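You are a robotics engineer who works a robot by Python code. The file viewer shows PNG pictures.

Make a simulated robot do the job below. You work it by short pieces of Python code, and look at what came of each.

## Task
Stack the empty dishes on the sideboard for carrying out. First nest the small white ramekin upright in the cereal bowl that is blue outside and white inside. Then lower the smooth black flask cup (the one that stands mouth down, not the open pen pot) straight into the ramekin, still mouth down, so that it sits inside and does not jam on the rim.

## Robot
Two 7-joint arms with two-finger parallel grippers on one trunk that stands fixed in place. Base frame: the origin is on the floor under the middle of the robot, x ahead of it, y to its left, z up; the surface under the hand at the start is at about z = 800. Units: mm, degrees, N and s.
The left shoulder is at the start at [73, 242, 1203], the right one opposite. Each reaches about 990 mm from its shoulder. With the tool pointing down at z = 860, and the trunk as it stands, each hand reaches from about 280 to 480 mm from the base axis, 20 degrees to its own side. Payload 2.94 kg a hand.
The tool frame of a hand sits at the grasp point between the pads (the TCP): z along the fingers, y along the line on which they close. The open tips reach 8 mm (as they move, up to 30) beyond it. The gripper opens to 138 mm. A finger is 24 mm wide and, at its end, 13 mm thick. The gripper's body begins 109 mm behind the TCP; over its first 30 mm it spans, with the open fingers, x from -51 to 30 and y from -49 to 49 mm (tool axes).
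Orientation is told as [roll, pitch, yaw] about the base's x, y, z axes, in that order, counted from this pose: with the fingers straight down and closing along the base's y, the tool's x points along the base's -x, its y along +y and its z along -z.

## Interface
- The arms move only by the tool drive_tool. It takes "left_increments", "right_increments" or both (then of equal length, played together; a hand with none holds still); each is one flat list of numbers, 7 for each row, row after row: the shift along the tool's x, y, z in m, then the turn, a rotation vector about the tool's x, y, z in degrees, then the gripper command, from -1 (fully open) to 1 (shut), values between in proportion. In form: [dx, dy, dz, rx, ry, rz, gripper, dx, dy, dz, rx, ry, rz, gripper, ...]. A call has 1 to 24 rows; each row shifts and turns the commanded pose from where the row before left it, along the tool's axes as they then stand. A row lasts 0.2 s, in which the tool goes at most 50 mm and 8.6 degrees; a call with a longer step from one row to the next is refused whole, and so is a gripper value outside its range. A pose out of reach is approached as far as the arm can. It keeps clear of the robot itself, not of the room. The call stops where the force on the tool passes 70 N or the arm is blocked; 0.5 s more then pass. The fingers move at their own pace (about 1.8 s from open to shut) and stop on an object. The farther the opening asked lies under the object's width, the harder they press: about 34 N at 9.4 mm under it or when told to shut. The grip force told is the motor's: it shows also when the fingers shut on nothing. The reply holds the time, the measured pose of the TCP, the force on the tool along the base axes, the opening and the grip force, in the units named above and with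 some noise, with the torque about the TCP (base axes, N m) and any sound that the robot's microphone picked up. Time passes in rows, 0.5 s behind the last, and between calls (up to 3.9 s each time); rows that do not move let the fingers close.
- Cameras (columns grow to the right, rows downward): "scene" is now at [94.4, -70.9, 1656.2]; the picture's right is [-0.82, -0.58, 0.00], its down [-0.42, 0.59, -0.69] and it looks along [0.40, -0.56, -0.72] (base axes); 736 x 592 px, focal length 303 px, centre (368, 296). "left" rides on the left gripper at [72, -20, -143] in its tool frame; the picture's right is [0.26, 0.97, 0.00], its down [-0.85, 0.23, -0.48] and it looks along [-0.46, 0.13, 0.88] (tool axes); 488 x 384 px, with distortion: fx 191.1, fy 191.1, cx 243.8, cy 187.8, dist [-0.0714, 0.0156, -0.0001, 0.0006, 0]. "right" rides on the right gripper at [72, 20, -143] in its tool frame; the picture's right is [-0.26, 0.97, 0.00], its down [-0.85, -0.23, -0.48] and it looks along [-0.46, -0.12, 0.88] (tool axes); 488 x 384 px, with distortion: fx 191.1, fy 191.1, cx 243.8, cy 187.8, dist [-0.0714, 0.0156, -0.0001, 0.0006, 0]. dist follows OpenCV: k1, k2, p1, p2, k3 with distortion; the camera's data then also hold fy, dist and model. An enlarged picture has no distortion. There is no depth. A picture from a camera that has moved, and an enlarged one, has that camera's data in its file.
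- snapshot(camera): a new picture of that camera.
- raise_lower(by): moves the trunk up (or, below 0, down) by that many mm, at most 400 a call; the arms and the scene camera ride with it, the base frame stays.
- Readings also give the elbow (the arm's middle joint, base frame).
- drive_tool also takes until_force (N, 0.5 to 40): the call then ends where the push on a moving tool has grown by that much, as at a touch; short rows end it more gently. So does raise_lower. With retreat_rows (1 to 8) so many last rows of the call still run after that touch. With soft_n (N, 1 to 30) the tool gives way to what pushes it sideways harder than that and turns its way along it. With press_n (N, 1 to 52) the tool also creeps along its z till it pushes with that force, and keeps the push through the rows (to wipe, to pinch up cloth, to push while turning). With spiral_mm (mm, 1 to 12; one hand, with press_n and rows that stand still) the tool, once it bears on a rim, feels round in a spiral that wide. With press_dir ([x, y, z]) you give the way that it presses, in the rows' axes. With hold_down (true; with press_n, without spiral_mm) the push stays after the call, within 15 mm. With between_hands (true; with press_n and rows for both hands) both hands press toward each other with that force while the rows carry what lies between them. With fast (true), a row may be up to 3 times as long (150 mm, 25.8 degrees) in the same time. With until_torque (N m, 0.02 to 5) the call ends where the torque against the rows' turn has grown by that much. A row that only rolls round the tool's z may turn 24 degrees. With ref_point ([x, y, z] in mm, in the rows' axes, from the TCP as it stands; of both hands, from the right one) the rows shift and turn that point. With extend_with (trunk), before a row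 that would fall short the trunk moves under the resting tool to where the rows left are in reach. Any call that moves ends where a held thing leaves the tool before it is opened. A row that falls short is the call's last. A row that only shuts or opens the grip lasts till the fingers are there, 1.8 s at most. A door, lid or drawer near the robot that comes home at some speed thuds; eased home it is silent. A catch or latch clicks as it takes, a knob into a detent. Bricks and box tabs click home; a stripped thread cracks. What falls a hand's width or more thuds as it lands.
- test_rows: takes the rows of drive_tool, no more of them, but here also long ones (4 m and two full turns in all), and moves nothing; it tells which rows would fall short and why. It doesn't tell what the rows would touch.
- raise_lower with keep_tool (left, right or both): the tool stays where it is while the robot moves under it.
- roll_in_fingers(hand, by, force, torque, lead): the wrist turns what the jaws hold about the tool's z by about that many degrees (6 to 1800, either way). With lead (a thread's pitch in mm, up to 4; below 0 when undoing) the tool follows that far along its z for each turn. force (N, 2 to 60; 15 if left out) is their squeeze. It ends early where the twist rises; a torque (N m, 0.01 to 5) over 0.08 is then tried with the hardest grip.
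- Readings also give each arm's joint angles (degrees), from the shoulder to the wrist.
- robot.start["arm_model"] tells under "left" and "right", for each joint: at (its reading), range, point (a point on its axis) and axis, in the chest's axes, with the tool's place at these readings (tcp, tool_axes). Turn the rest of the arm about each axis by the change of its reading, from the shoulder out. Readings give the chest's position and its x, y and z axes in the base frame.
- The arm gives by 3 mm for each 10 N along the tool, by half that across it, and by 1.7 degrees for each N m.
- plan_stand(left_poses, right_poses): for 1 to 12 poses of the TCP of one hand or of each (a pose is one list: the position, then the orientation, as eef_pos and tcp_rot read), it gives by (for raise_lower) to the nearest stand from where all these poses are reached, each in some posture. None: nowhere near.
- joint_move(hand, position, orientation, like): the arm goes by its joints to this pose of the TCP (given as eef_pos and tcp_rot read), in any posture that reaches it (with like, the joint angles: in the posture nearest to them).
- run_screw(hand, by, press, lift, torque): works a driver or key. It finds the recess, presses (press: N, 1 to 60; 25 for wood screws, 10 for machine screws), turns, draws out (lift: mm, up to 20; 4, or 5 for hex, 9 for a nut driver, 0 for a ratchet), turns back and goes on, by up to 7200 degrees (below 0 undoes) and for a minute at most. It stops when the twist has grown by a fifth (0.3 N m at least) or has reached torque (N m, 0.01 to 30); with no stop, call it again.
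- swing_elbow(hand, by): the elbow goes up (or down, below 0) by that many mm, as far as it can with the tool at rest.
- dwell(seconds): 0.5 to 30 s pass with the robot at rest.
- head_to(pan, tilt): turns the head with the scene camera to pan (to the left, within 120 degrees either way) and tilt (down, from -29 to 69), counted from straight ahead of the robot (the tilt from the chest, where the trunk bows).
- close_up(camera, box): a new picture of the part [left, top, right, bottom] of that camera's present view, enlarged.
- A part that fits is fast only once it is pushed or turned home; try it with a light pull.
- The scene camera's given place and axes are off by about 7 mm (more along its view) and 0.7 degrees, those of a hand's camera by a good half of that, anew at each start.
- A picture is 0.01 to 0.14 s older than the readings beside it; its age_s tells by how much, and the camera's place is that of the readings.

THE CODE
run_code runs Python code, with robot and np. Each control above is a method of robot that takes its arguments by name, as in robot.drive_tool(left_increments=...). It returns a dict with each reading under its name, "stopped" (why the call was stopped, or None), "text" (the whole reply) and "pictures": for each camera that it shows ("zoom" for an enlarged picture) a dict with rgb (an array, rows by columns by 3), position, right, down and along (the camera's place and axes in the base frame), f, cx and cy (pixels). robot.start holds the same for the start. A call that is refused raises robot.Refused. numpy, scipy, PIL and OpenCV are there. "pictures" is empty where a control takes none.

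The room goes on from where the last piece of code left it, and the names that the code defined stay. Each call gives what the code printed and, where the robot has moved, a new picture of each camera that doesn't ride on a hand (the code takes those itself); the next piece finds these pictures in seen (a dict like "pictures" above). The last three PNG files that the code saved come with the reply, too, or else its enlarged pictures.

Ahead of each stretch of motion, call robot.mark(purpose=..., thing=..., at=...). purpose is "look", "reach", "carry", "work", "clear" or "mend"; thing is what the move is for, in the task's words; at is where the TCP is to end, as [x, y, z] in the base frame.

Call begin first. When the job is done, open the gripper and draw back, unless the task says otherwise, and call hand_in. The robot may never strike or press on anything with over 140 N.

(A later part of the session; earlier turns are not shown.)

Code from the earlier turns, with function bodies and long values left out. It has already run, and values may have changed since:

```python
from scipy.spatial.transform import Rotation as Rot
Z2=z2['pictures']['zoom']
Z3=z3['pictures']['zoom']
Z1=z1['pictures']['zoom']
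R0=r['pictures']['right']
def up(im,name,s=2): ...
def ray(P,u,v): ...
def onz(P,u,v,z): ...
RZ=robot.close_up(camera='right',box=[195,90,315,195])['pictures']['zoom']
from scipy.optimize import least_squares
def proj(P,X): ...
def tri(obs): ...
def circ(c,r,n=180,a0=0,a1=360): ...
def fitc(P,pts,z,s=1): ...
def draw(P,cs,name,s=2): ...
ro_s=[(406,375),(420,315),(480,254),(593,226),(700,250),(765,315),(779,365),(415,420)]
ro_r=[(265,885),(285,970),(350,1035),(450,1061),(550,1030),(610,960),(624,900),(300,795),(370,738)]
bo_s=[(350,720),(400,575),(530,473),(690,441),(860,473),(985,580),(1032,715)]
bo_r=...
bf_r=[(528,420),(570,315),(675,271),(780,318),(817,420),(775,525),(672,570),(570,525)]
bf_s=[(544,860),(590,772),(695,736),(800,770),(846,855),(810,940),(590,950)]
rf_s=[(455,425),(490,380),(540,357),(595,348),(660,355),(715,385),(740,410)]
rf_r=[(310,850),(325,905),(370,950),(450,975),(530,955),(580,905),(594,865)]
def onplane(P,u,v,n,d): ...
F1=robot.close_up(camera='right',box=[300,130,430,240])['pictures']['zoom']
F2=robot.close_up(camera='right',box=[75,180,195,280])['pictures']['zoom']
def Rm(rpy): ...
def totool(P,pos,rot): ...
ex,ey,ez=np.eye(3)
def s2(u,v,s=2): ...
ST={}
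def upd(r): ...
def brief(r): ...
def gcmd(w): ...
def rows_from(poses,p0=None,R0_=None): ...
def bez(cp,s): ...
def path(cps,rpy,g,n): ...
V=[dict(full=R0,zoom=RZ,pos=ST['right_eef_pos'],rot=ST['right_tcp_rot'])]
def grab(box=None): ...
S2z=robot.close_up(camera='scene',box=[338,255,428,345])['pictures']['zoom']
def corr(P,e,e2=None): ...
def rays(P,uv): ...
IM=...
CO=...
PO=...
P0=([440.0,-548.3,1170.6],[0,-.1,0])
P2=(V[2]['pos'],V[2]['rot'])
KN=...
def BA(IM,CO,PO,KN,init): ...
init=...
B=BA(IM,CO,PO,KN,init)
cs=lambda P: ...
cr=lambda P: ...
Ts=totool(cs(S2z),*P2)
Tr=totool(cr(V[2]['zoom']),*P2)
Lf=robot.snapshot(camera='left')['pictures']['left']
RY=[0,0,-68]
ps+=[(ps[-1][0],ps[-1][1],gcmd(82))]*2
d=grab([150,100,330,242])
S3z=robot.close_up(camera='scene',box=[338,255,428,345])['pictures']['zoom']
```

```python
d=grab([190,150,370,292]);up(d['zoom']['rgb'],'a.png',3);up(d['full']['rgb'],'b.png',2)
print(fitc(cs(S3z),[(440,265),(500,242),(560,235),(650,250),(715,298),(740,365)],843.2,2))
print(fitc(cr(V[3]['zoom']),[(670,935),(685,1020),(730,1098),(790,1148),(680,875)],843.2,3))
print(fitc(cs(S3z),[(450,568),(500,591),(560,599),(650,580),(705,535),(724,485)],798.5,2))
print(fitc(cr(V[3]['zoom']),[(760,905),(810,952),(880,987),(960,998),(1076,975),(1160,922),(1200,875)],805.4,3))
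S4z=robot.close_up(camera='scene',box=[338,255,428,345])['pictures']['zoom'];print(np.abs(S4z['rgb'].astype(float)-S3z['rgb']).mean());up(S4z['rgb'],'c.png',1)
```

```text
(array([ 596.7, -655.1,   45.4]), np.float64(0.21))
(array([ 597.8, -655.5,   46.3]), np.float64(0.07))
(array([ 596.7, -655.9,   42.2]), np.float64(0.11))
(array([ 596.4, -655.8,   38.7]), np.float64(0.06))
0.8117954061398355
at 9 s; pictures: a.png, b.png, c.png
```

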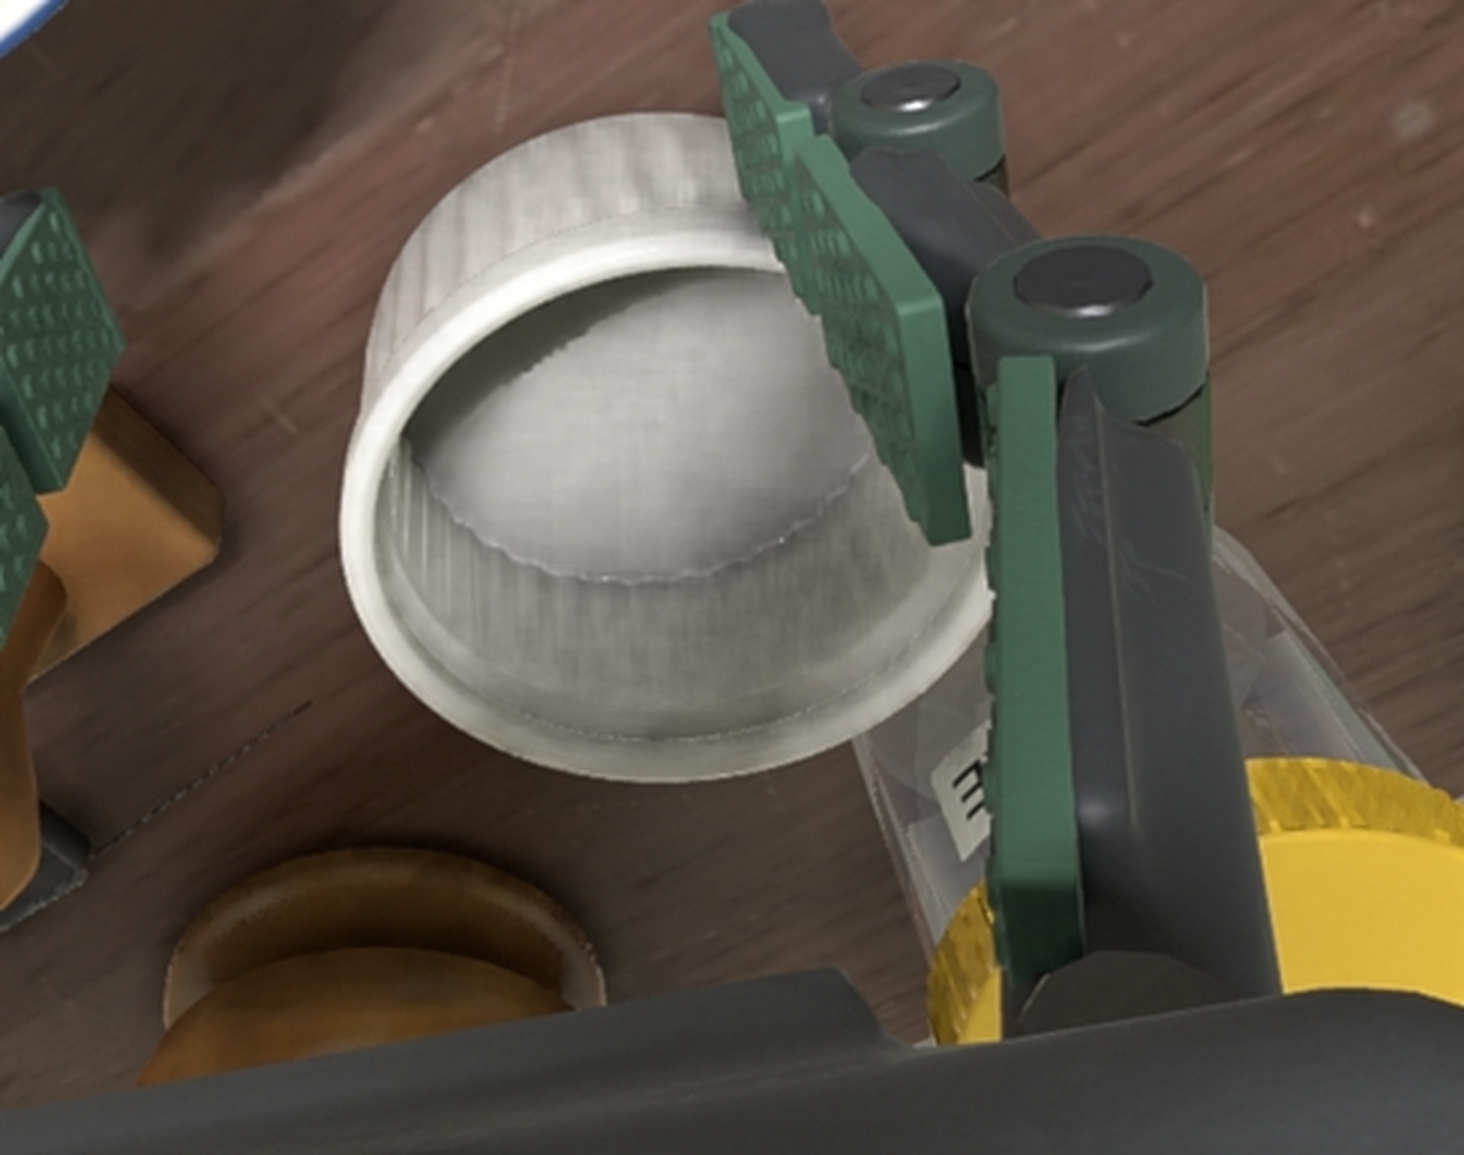

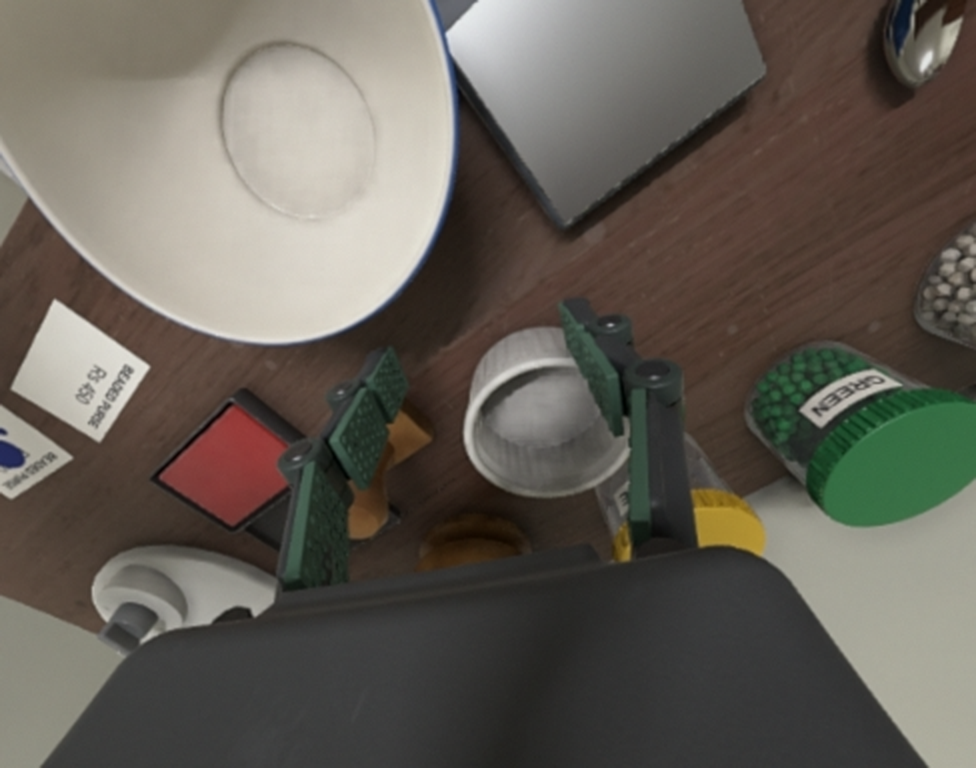

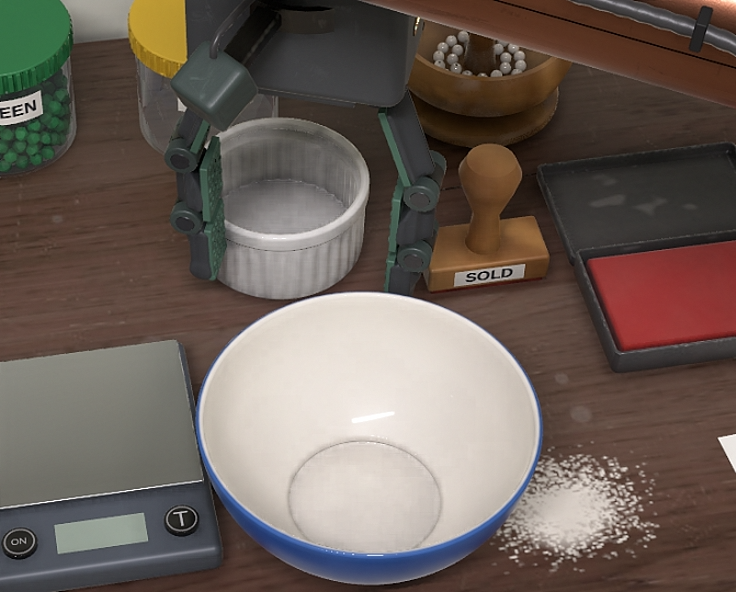

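```python
RY=[0,0,-45]
robot.mark(purpose='mend',thing='small white ramekin',at=[596.5,-655.4,856])
ps=path([[552,-612,905],[596.5,-655.4,925],[596.5,-655.4,880]],RY,gcmd(108),11)
rw=rows_from(ps);tr=robot.test_rows(right_increments=rw)['text'];print(tr)
if 'every row' in tr:
    brief(robot.drive_tool(right_increments=rw))
    d=grab([150,100,330,242]);draw(cr(d['zoom']),[[596.5,-655.4,843.2,45],[596.5,-655.4,805.4,38.2]],'a.png',3)
    S4z=robot.close_up(camera='scene',box=[338,245,428,335])['pictures']['zoom'];up(S4z['rgb'],'b.png',2)
```

```text
every row is in reach
{'t': 11.4, 'stopped': None, 'right_eef_pos': [594.4, -656.6, 881.0], 'right_tcp_rot': [-0.1, -0.3, -45.3], 'right_force': [-1.7, -0.4, -0.7], 'right_ft_torque': [0.02, 0.02, 0.06], 'right_grip_width': 108.0, 'right_grasp_force': 0.1, 'right_joint angles': [51.6, 84.3, -26.3, 78.3, 86.4, -101.9, 51.1], 'right_elbow': [246.6, -593.5, 1067.1]}
at 11 s; pictures: scene, a.png, b.png
```

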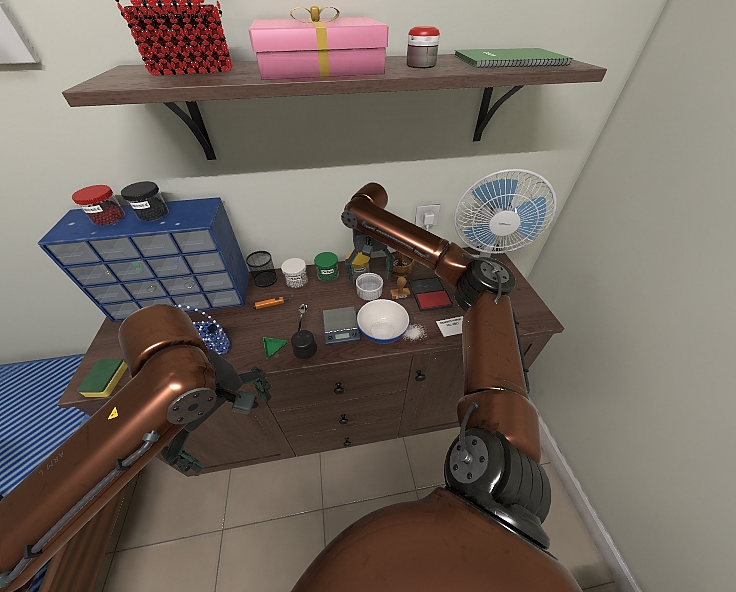

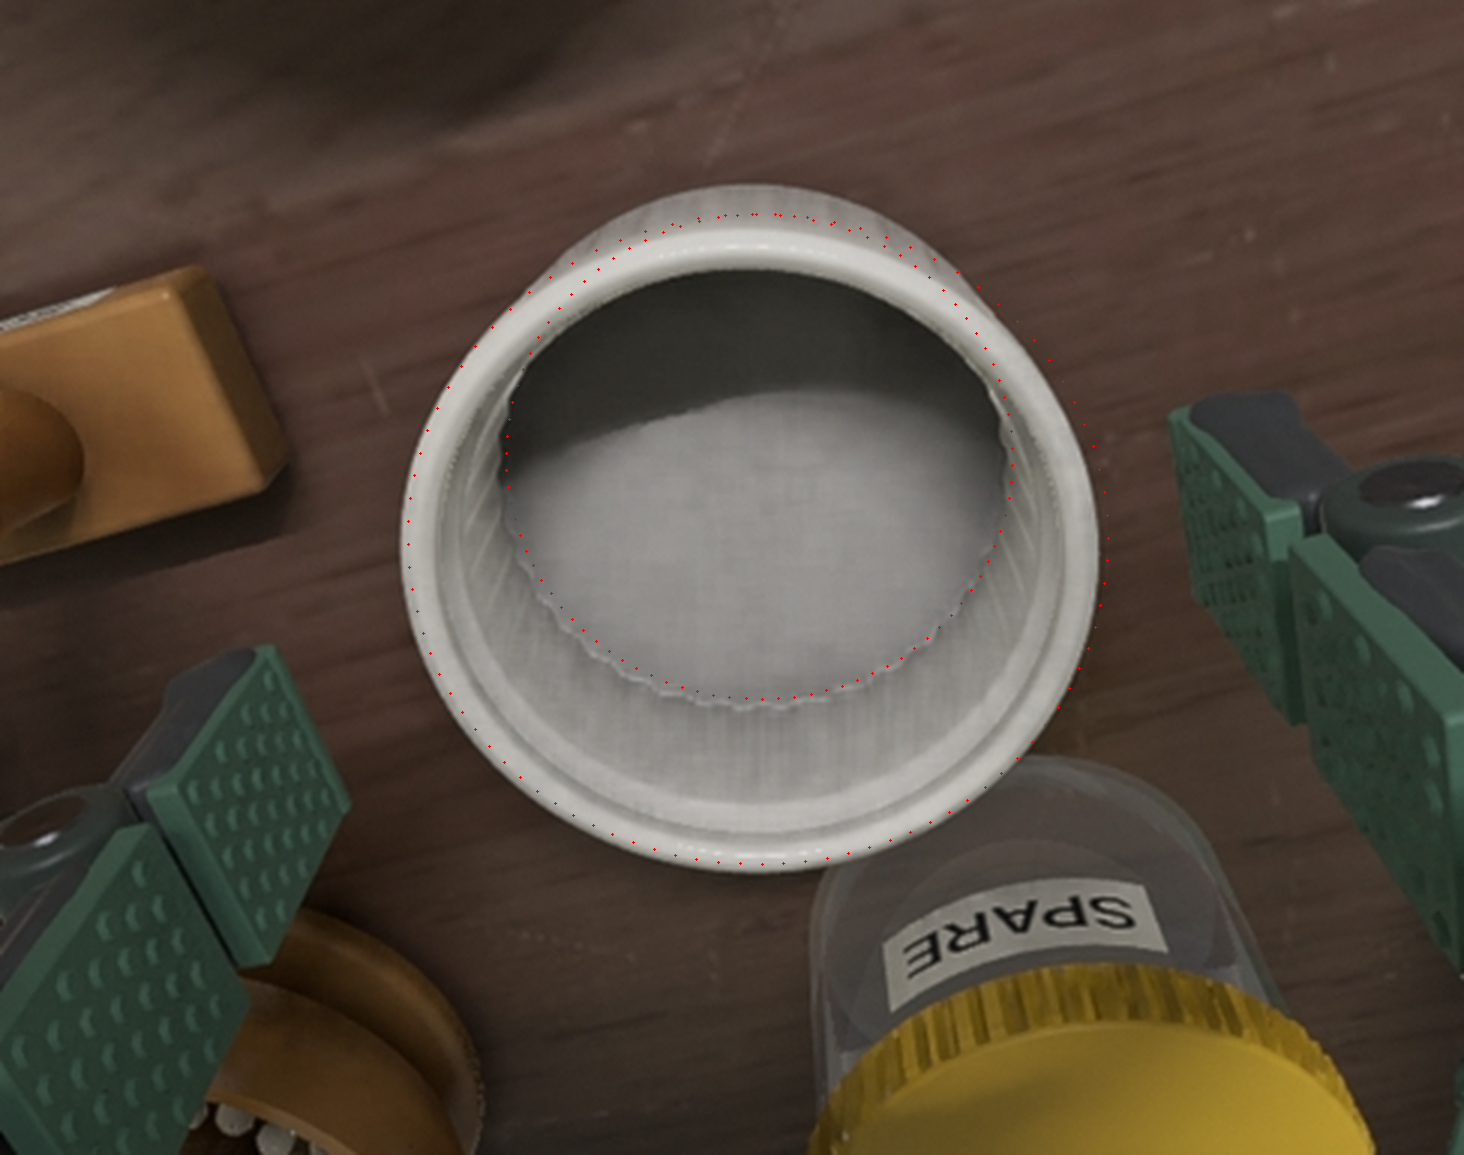

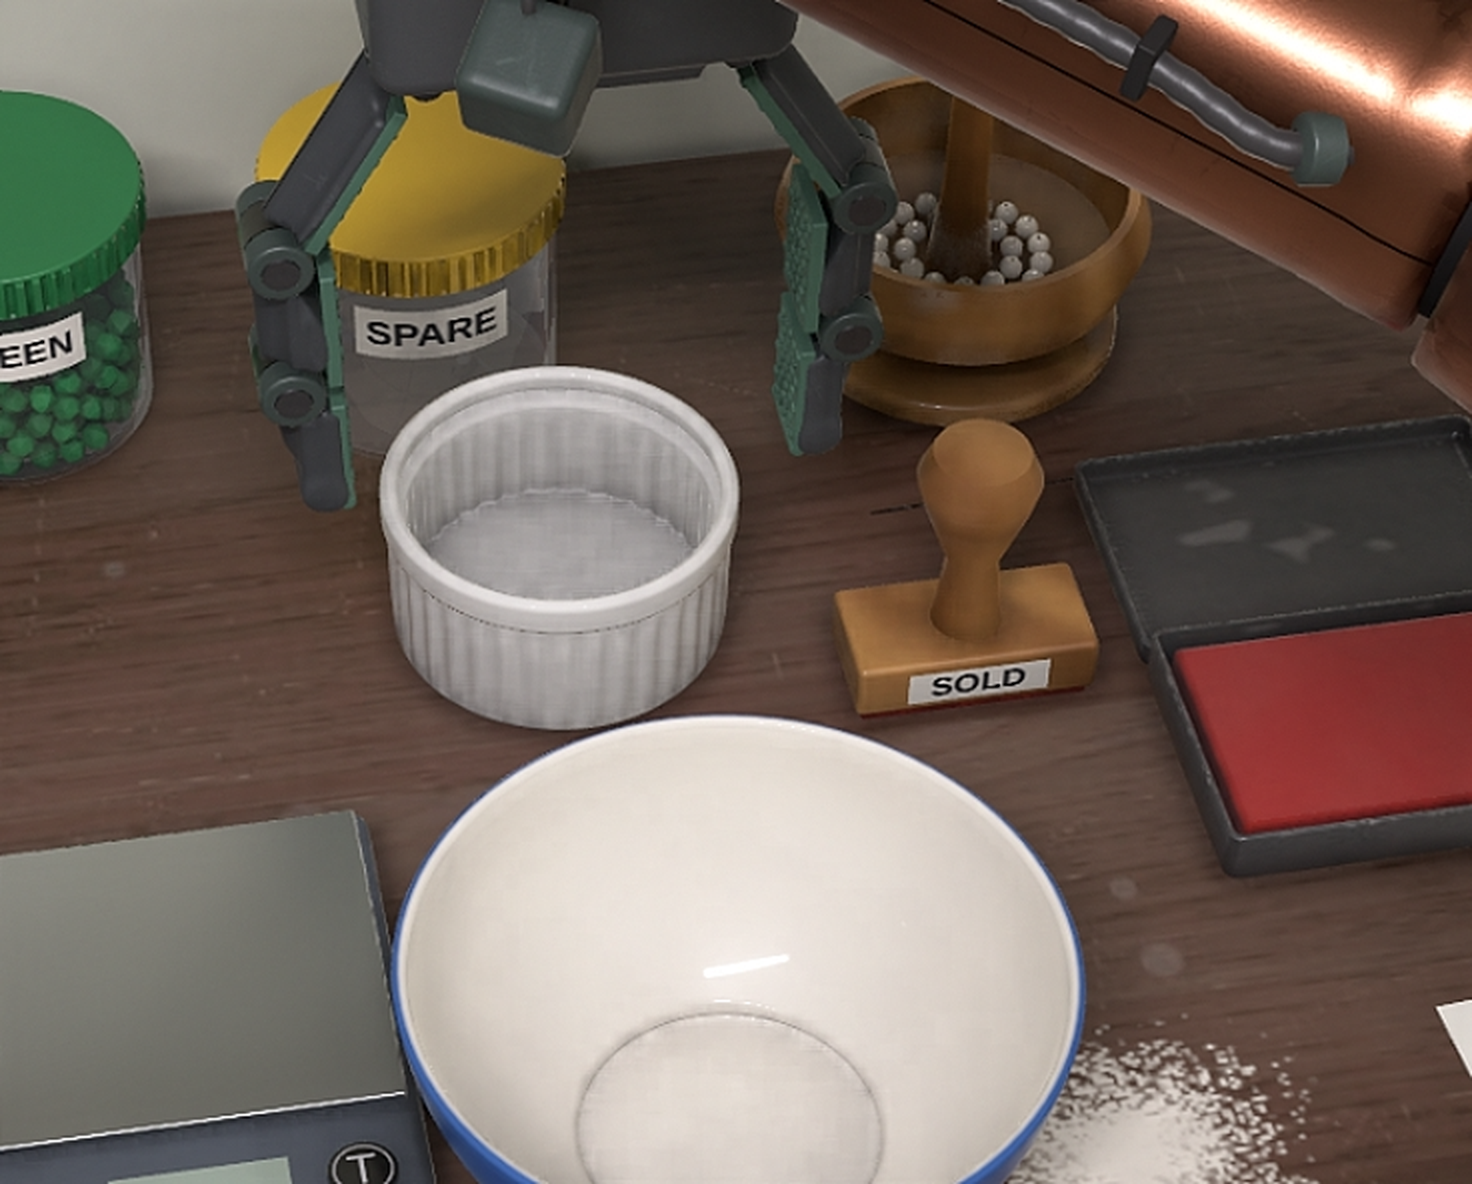

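```python
robot.mark(purpose='reach',thing='small white ramekin',at=[596.7,-656.8,855.5])
ps=path([[596.7,-656.8,855.5]],RY,gcmd(108),5)
ps+=[(ps[-1][0],ps[-1][1],gcmd(81))]*2
r=robot.drive_tool(right_increments=rows_from(ps));brief(r);print(r['text'])
d=grab([150,100,330,242]);up(d['zoom']['rgb'],'a.png',3)
S5z=robot.close_up(camera='scene',box=[338,245,428,335])['pictures']['zoom'];up(S5z['rgb'],'b.png',2)
```

```text
{'t': 13.9, 'stopped': None, 'right_eef_pos': [597.5, -657.4, 853.8], 'right_tcp_rot': [-0.1, 0.1, -44.9], 'right_force': [-1.5, 0.0, 0.0], 'right_ft_torque': [-0.05, 0.01, -0.03], 'right_grip_width': 89.0, 'right_grasp_force': 25.7, 'right_joint angles': [49.9, 82.9, -26.7, 77.8, 85.5, -99.8, 50.3], 'right_elbow': [246.6, -590.6, 1056.0]}
t: 13.9
left_eef_pos: [502.8, -88.6, 973.4]
left_tcp_rot: [0.2, 0.0, 0.0]
left_force: [-0.4, 0.5, -0.4]
left_mean force: [0.01, -0.22, 0.3]
left_ft_torque: [0.01, 0.0, 0.0]
left_grip_width: 138.0
left_grasp_force: 0.0
left_joint angles: [98.4, 24.3, -49.0, 107.0, 97.2, -113.1, 104.1]
left_elbow: [484.2, 239.3, 1092.0]
right_eef_pos: [597.5, -657.4, 853.8]
right_tcp_rot: [-0.1, 0.1, -44.9]
right_force: [-1.5, 0.0, 0.0]
right_mean force: [-0.64, 0.7, 0.56]
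right_ft_torque: [-0.05, 0.01, -0.03]
right_grip_width: 89.0
right_grasp_force: 25.7
right_joint angles: [49.9, 82.9, -26.7, 77.8, 85.5, -99.8, 50.3]
right_elbow: [246.6, -590.6, 1056.0]
right joints allow a turn about the tool's z of: [120.0, -220.0]
trunk travel left (down, up): [-236.0, 499.0]
chest position: [64.7, -0.4, 1063.3]
chest axes: [[0.9837, 0.0, -0.1799], [0.0, 1.0, 0.0004], [0.1799, -0.0004, 0.9837]]
head pan, tilt: [-54.7, 46.2]
at 14 s; pictures: scene, a.png, b.png
```

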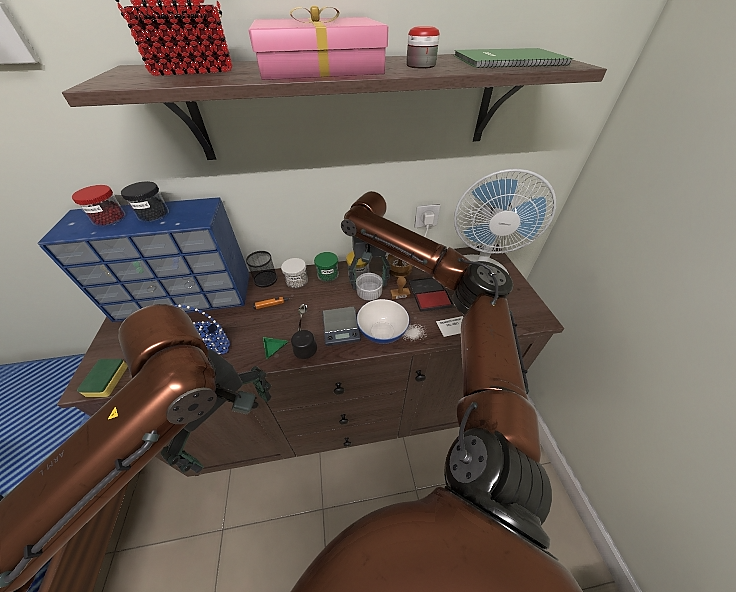

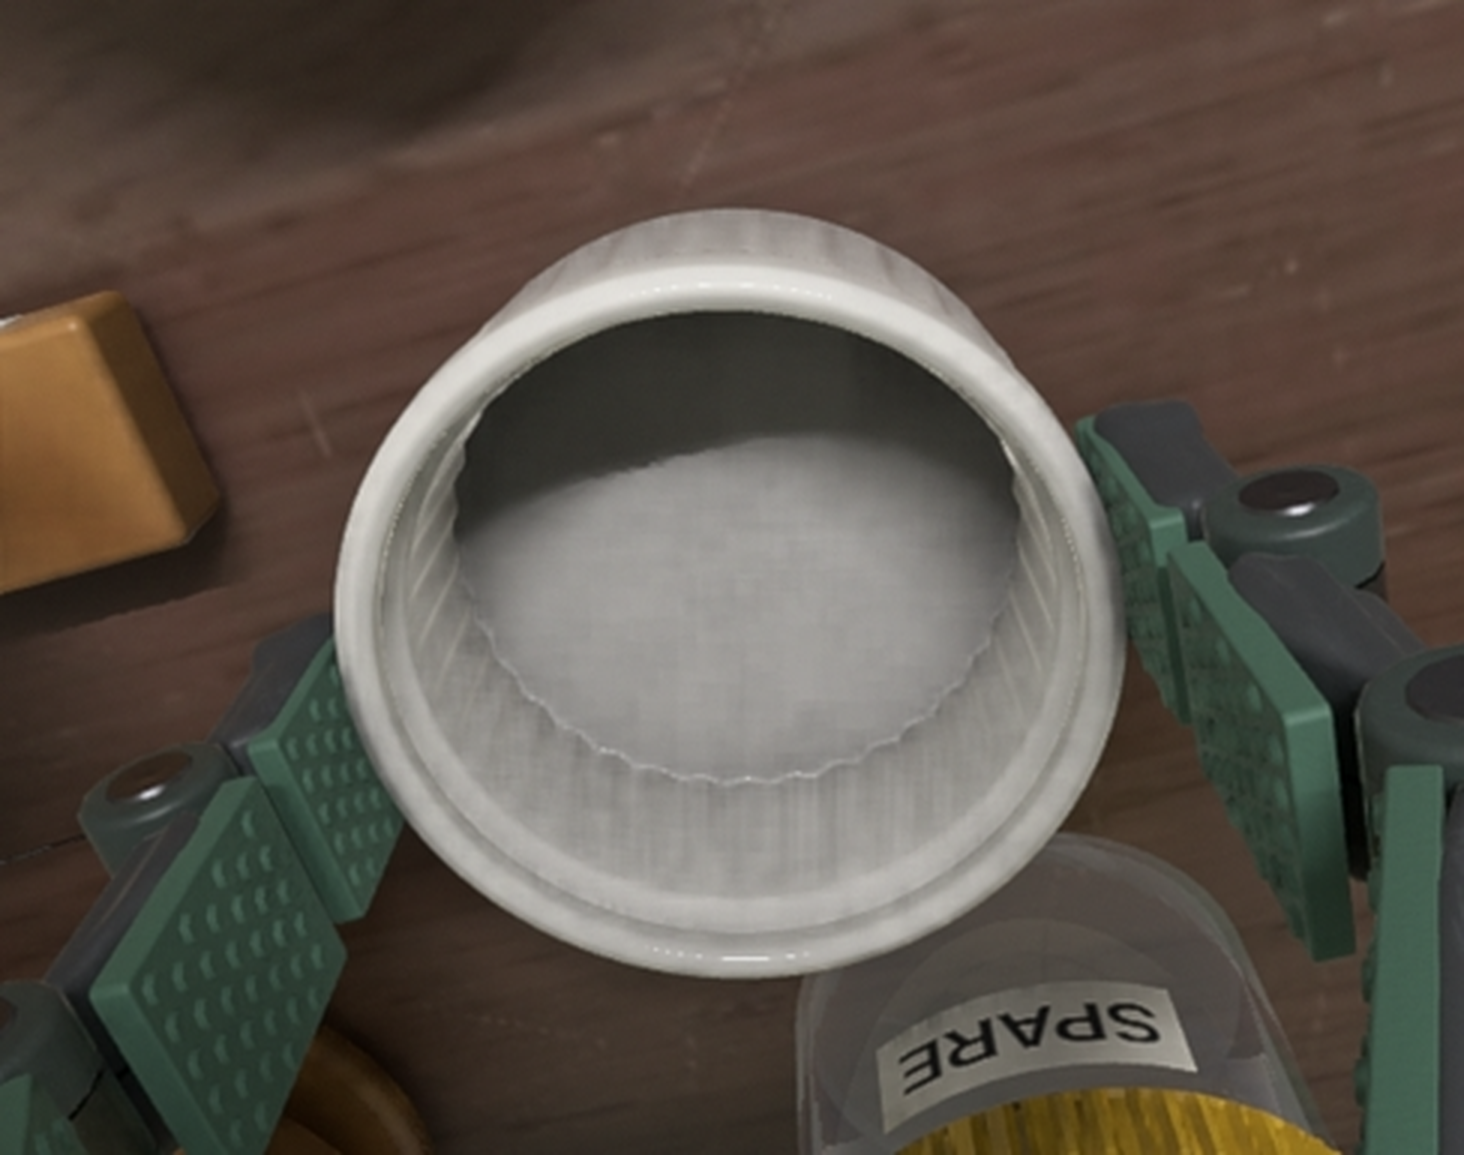

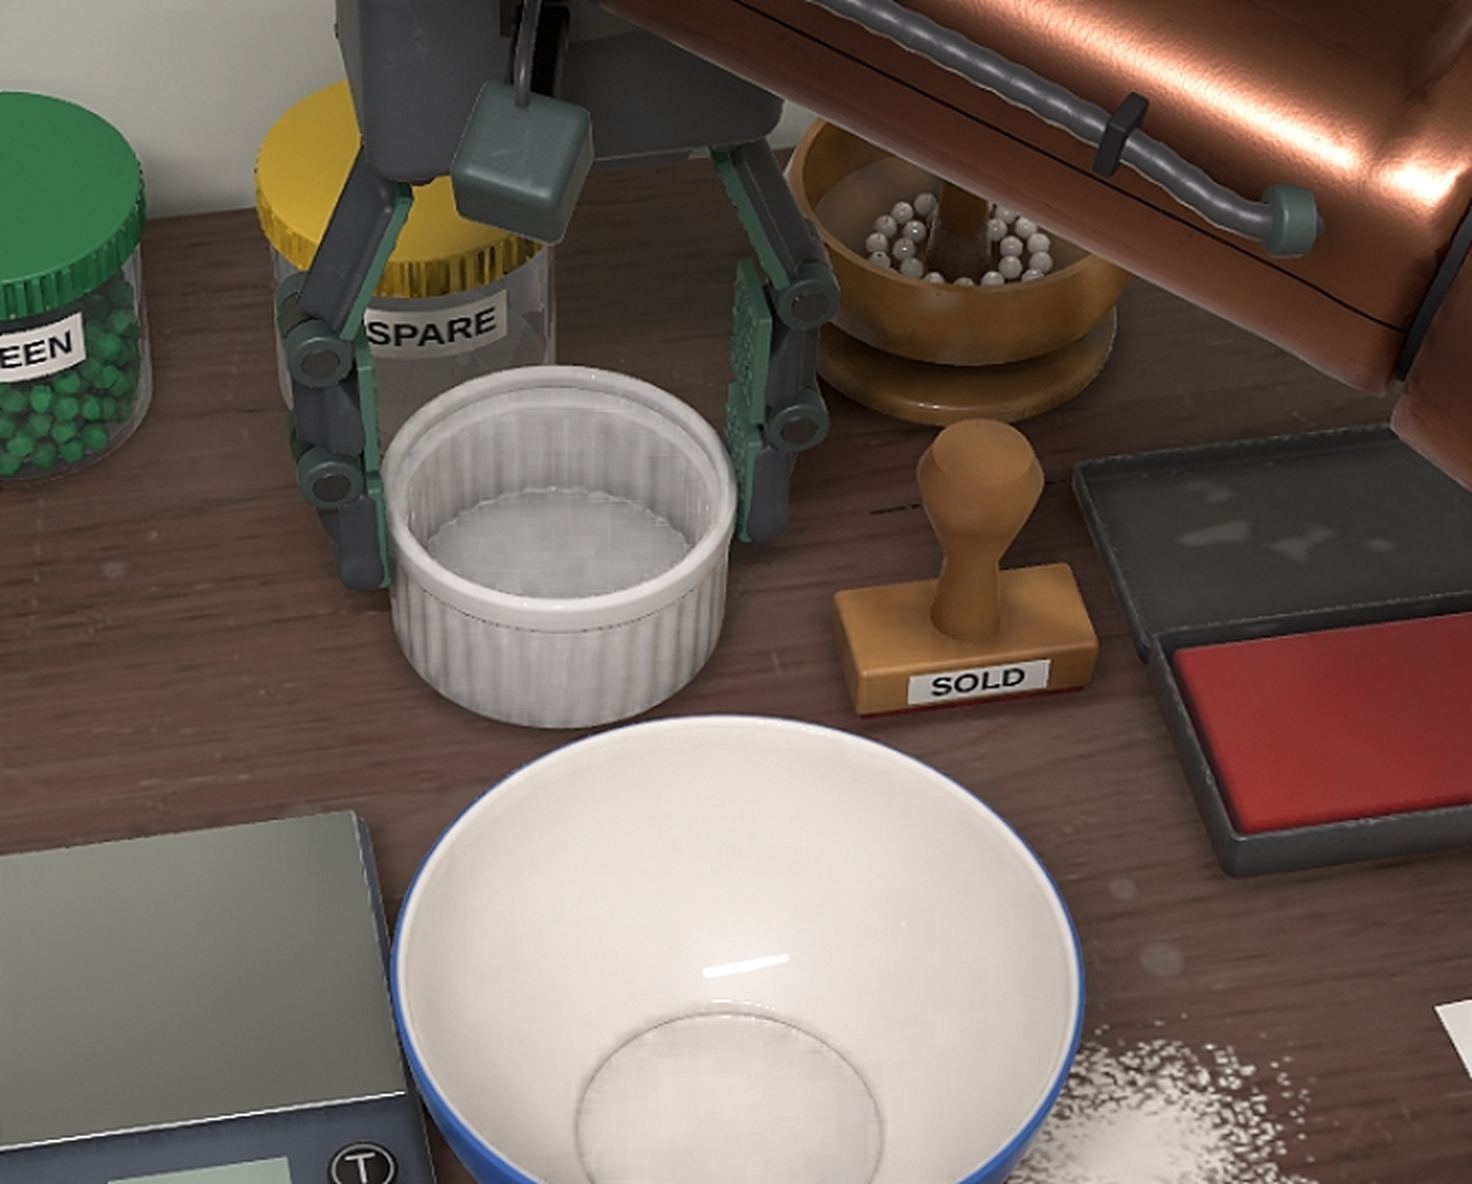

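```python
print([robot.snapshot(camera='right')['pictures']['right']['position'].tolist() for i in range(4)])
bx,by=464.4,-534.5
ps=path([[597,-657,975],[590,-650,975],[bx,by,975],[bx,by,985],[bx,by,900]],RY,gcmd(81),18)
ok=True
for q,_,_ in ps:
    dd=np.hypot(q[0]-bx,q[1]-by);print(q.round(),round(dd),round(q[2]-56-869))
    if 20<dd<125 and q[2]-56-869<12: ok=False
tr=robot.test_rows(right_increments=rows_from(ps))['text'];print(ok,tr)
if ok and 'every row' in tr:
    robot.mark(purpose='carry',thing='small white ramekin',at=[bx,by,866])
    brief(robot.drive_tool(right_increments=rows_from(ps)))
    d=grab([110,70,380,282]);draw(cr(d['zoom']),[B['bo']],'a.png',3)
    S6z=robot.close_up(camera='scene',box=[338,270,428,350])['pictures']['zoom'];draw(cs(S6z),[B['bo']],'b.png',2)
```

```text
[[560.2, -591.9, 997.0], [560.2, -591.9, 997.0], [560.2, -591.9, 997.0], [560.2, -591.9, 997.0]]
[ 597. -657.  857.] 181 -68
[ 597. -657.  865.] 181 -60
[ 597. -657.  877.] 181 -48
[ 597. -656.  893.] 180 -32
[ 594. -655.  913.] 177 -12
[ 589. -649.  933.] 169 8
[ 577. -639.  951.] 154 26
[ 561. -623.  962.] 131 37
[ 542. -606.  968.] 106 43
[ 523. -589.  971.] 80 46
[ 505. -572.  970.] 55 45
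[ 487. -555.  967.] 31 42
[ 473. -542.  956.] 12 31
[ 466. -536.  939.] 3 14
[ 465. -535.  923.] 0 -2
[ 464. -535.  911.] 0 -14
[ 464. -535.  903.] 0 -22
[ 464. -534.  900.] 0 -25
True every row is in reach
{'t': 18.0, 'stopped': None, 'right_eef_pos': [464.7, -534.7, 899.5], 'right_tcp_rot': [-0.1, 0.2, -44.9], 'right_force': [0.4, -1.2, -2.2], 'right_ft_torque': [0.0, 0.02, 0.0], 'right_grip_width': 89.0, 'right_grasp_force': 25.3, 'right_joint angles': [39.1, 117.5, -31.7, 119.2, 112.5, -76.6, 68.8], 'right_elbow': [119.1, -586.7, 1226.5]}
at 18 s; pictures: scene, a.png, b.png
```

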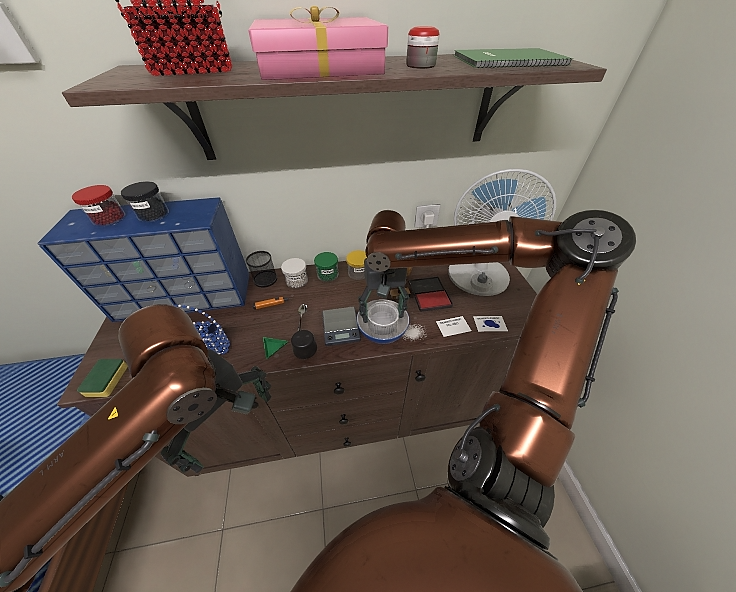

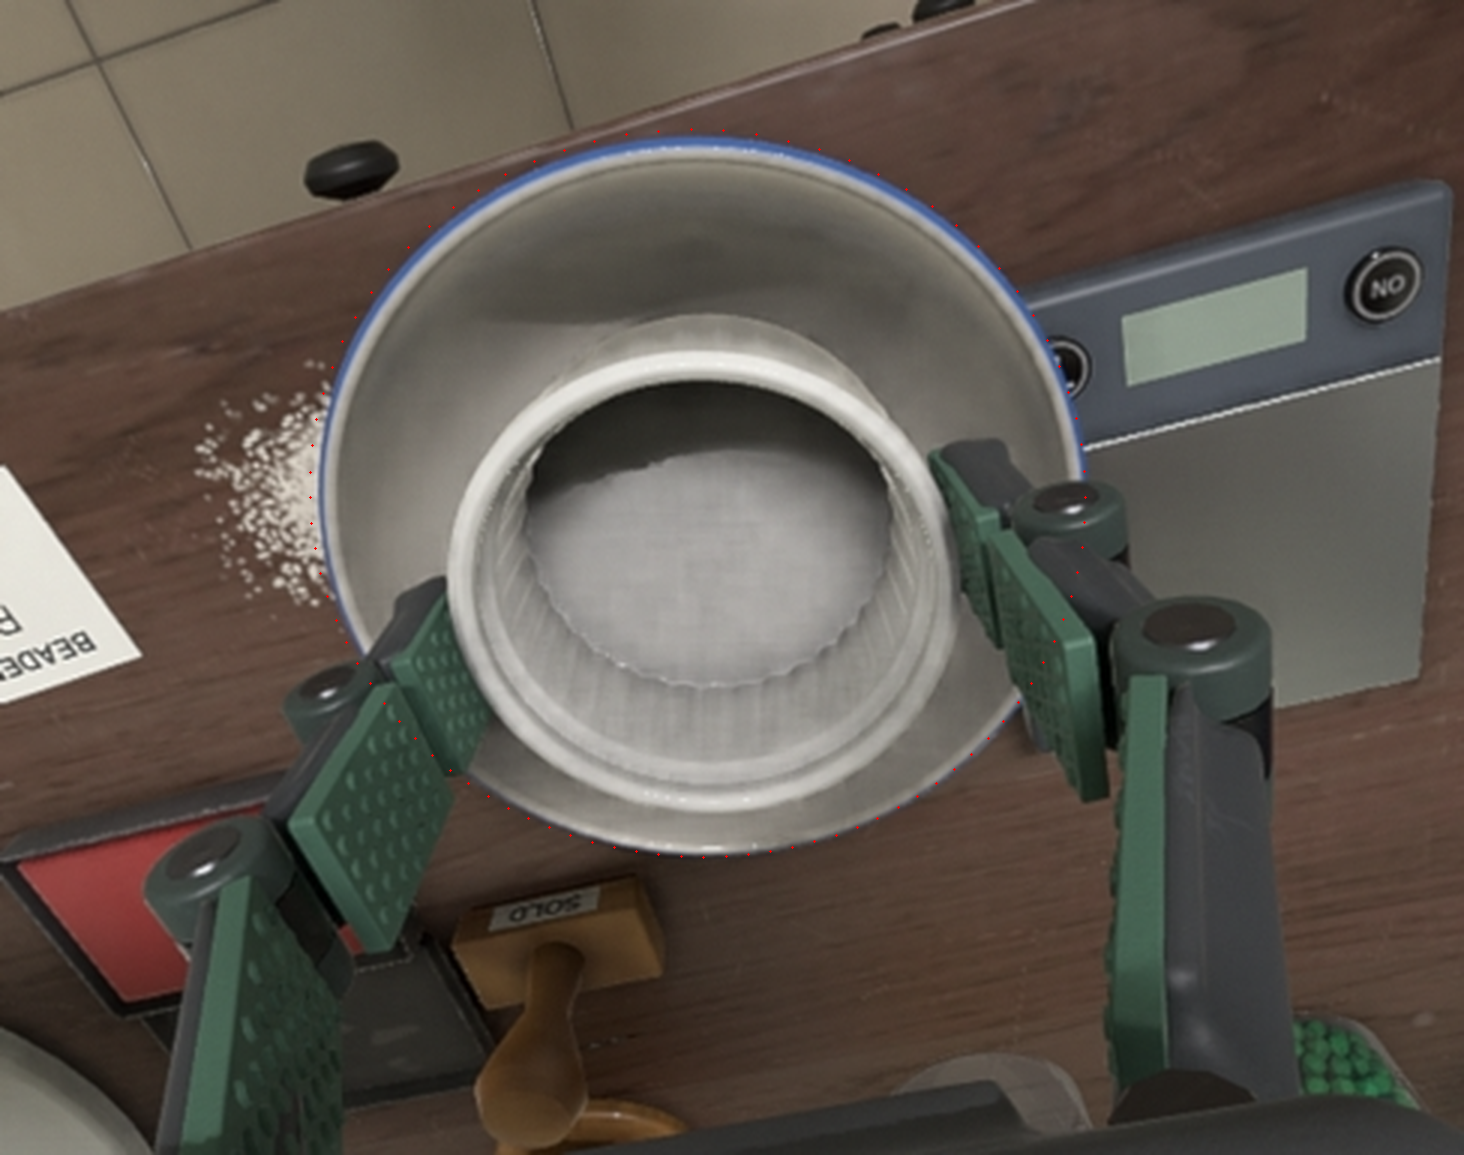

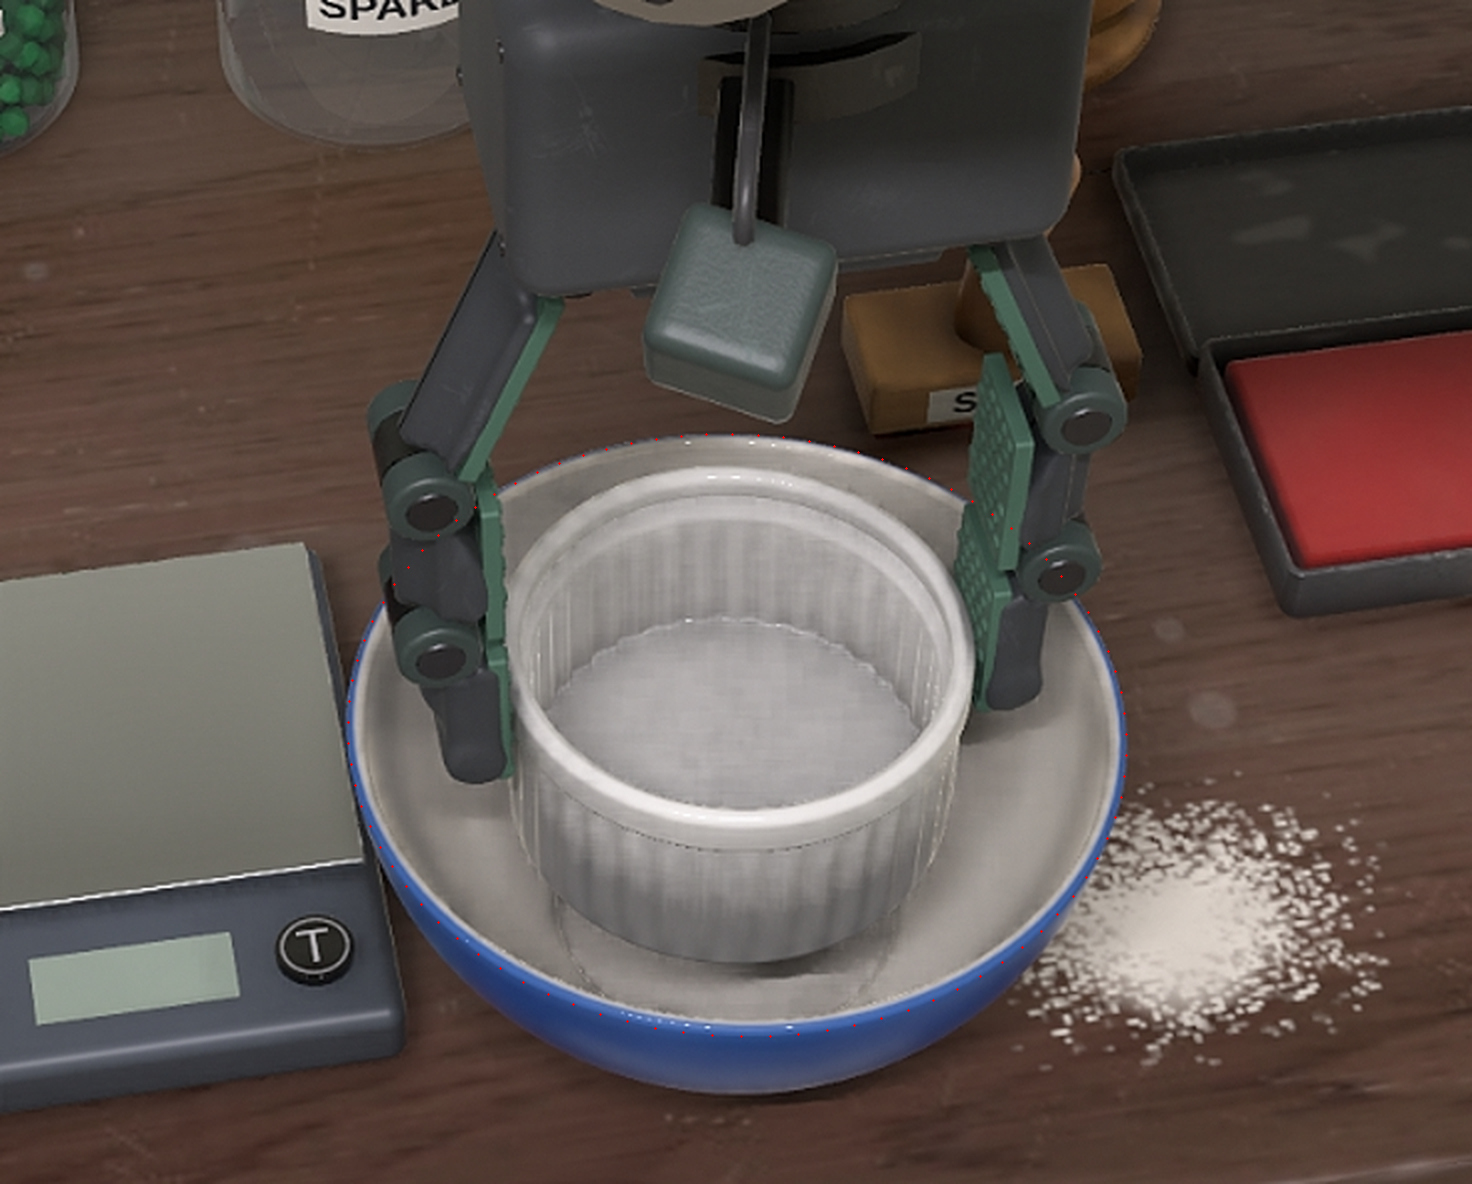

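```python
P=cr(V[-1]['zoom']);dz=899.5-853.8
a=fitc(P,[(446,580),(470,690),(560,775),(710,812),(850,770),(925,695),(955,590)],843.2+dz,3)[0]
a2=fitc(P,[(526,520),(550,595),(620,662),(710,686),(800,668),(865,612),(892,530)],805.4+dz,3)[0]
b=fitc(P,[(318,490),(360,325),(480,200),(700,135),(900,195),(1030,310),(1085,450),(980,740),(850,828),(710,856),(560,823),(350,640)],866.5,3)[0]
print(a,a2,b)
off=b[:2]-(a[:2]+a2[:2])/2;print(off)
if np.linalg.norm(off)<4:
    tx,ty=np.array(ST['right_eef_pos'][:2])+off
    zs=[895,890,885,880,877,874,872,870,868,866,864,862,860]
    r=robot.drive_tool(right_increments=rows_from([([tx,ty,z],Rm(RY),gcmd(81)) for z in zs]),until_force=2.5);brief(r)
    d=grab([110,70,380,282]);up(d['zoom']['rgb'],'a.png',3)
    S7z=robot.close_up(camera='scene',box=[338,270,428,350])['pictures']['zoom'];draw(cs(S7z),[B['bo']],'b.png',2)
```

```text
[ 465.3 -534.2   44.6] [ 466.4 -533.1   38.5] [ 465.3 -534.4   73.9]
[-0.55 -0.75]
{'t': 20.8, 'stopped': "stopped in row 11 (right hand): the force on the tool changed by as much as was asked; the commanded pose now lies on the row's line, as far along as the tool got", 'right_eef_pos': [464.4, -534.8, 869.8], 'right_tcp_rot': [0.4, -0.5, -44.9], 'right_force': [1.2, -2.6, -0.7], 'right_ft_torque': [-0.04, -0.01, 0.03], 'right_grip_width': 89.0, 'right_grasp_force': 24.8, 'right_joint angles': [37.0, 117.2, -34.1, 121.0, 109.5, -71.6, 69.7], 'right_elbow': [119.7, -587.2, 1225.4]}
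at 21 s; pictures: scene, a.png, b.png
```

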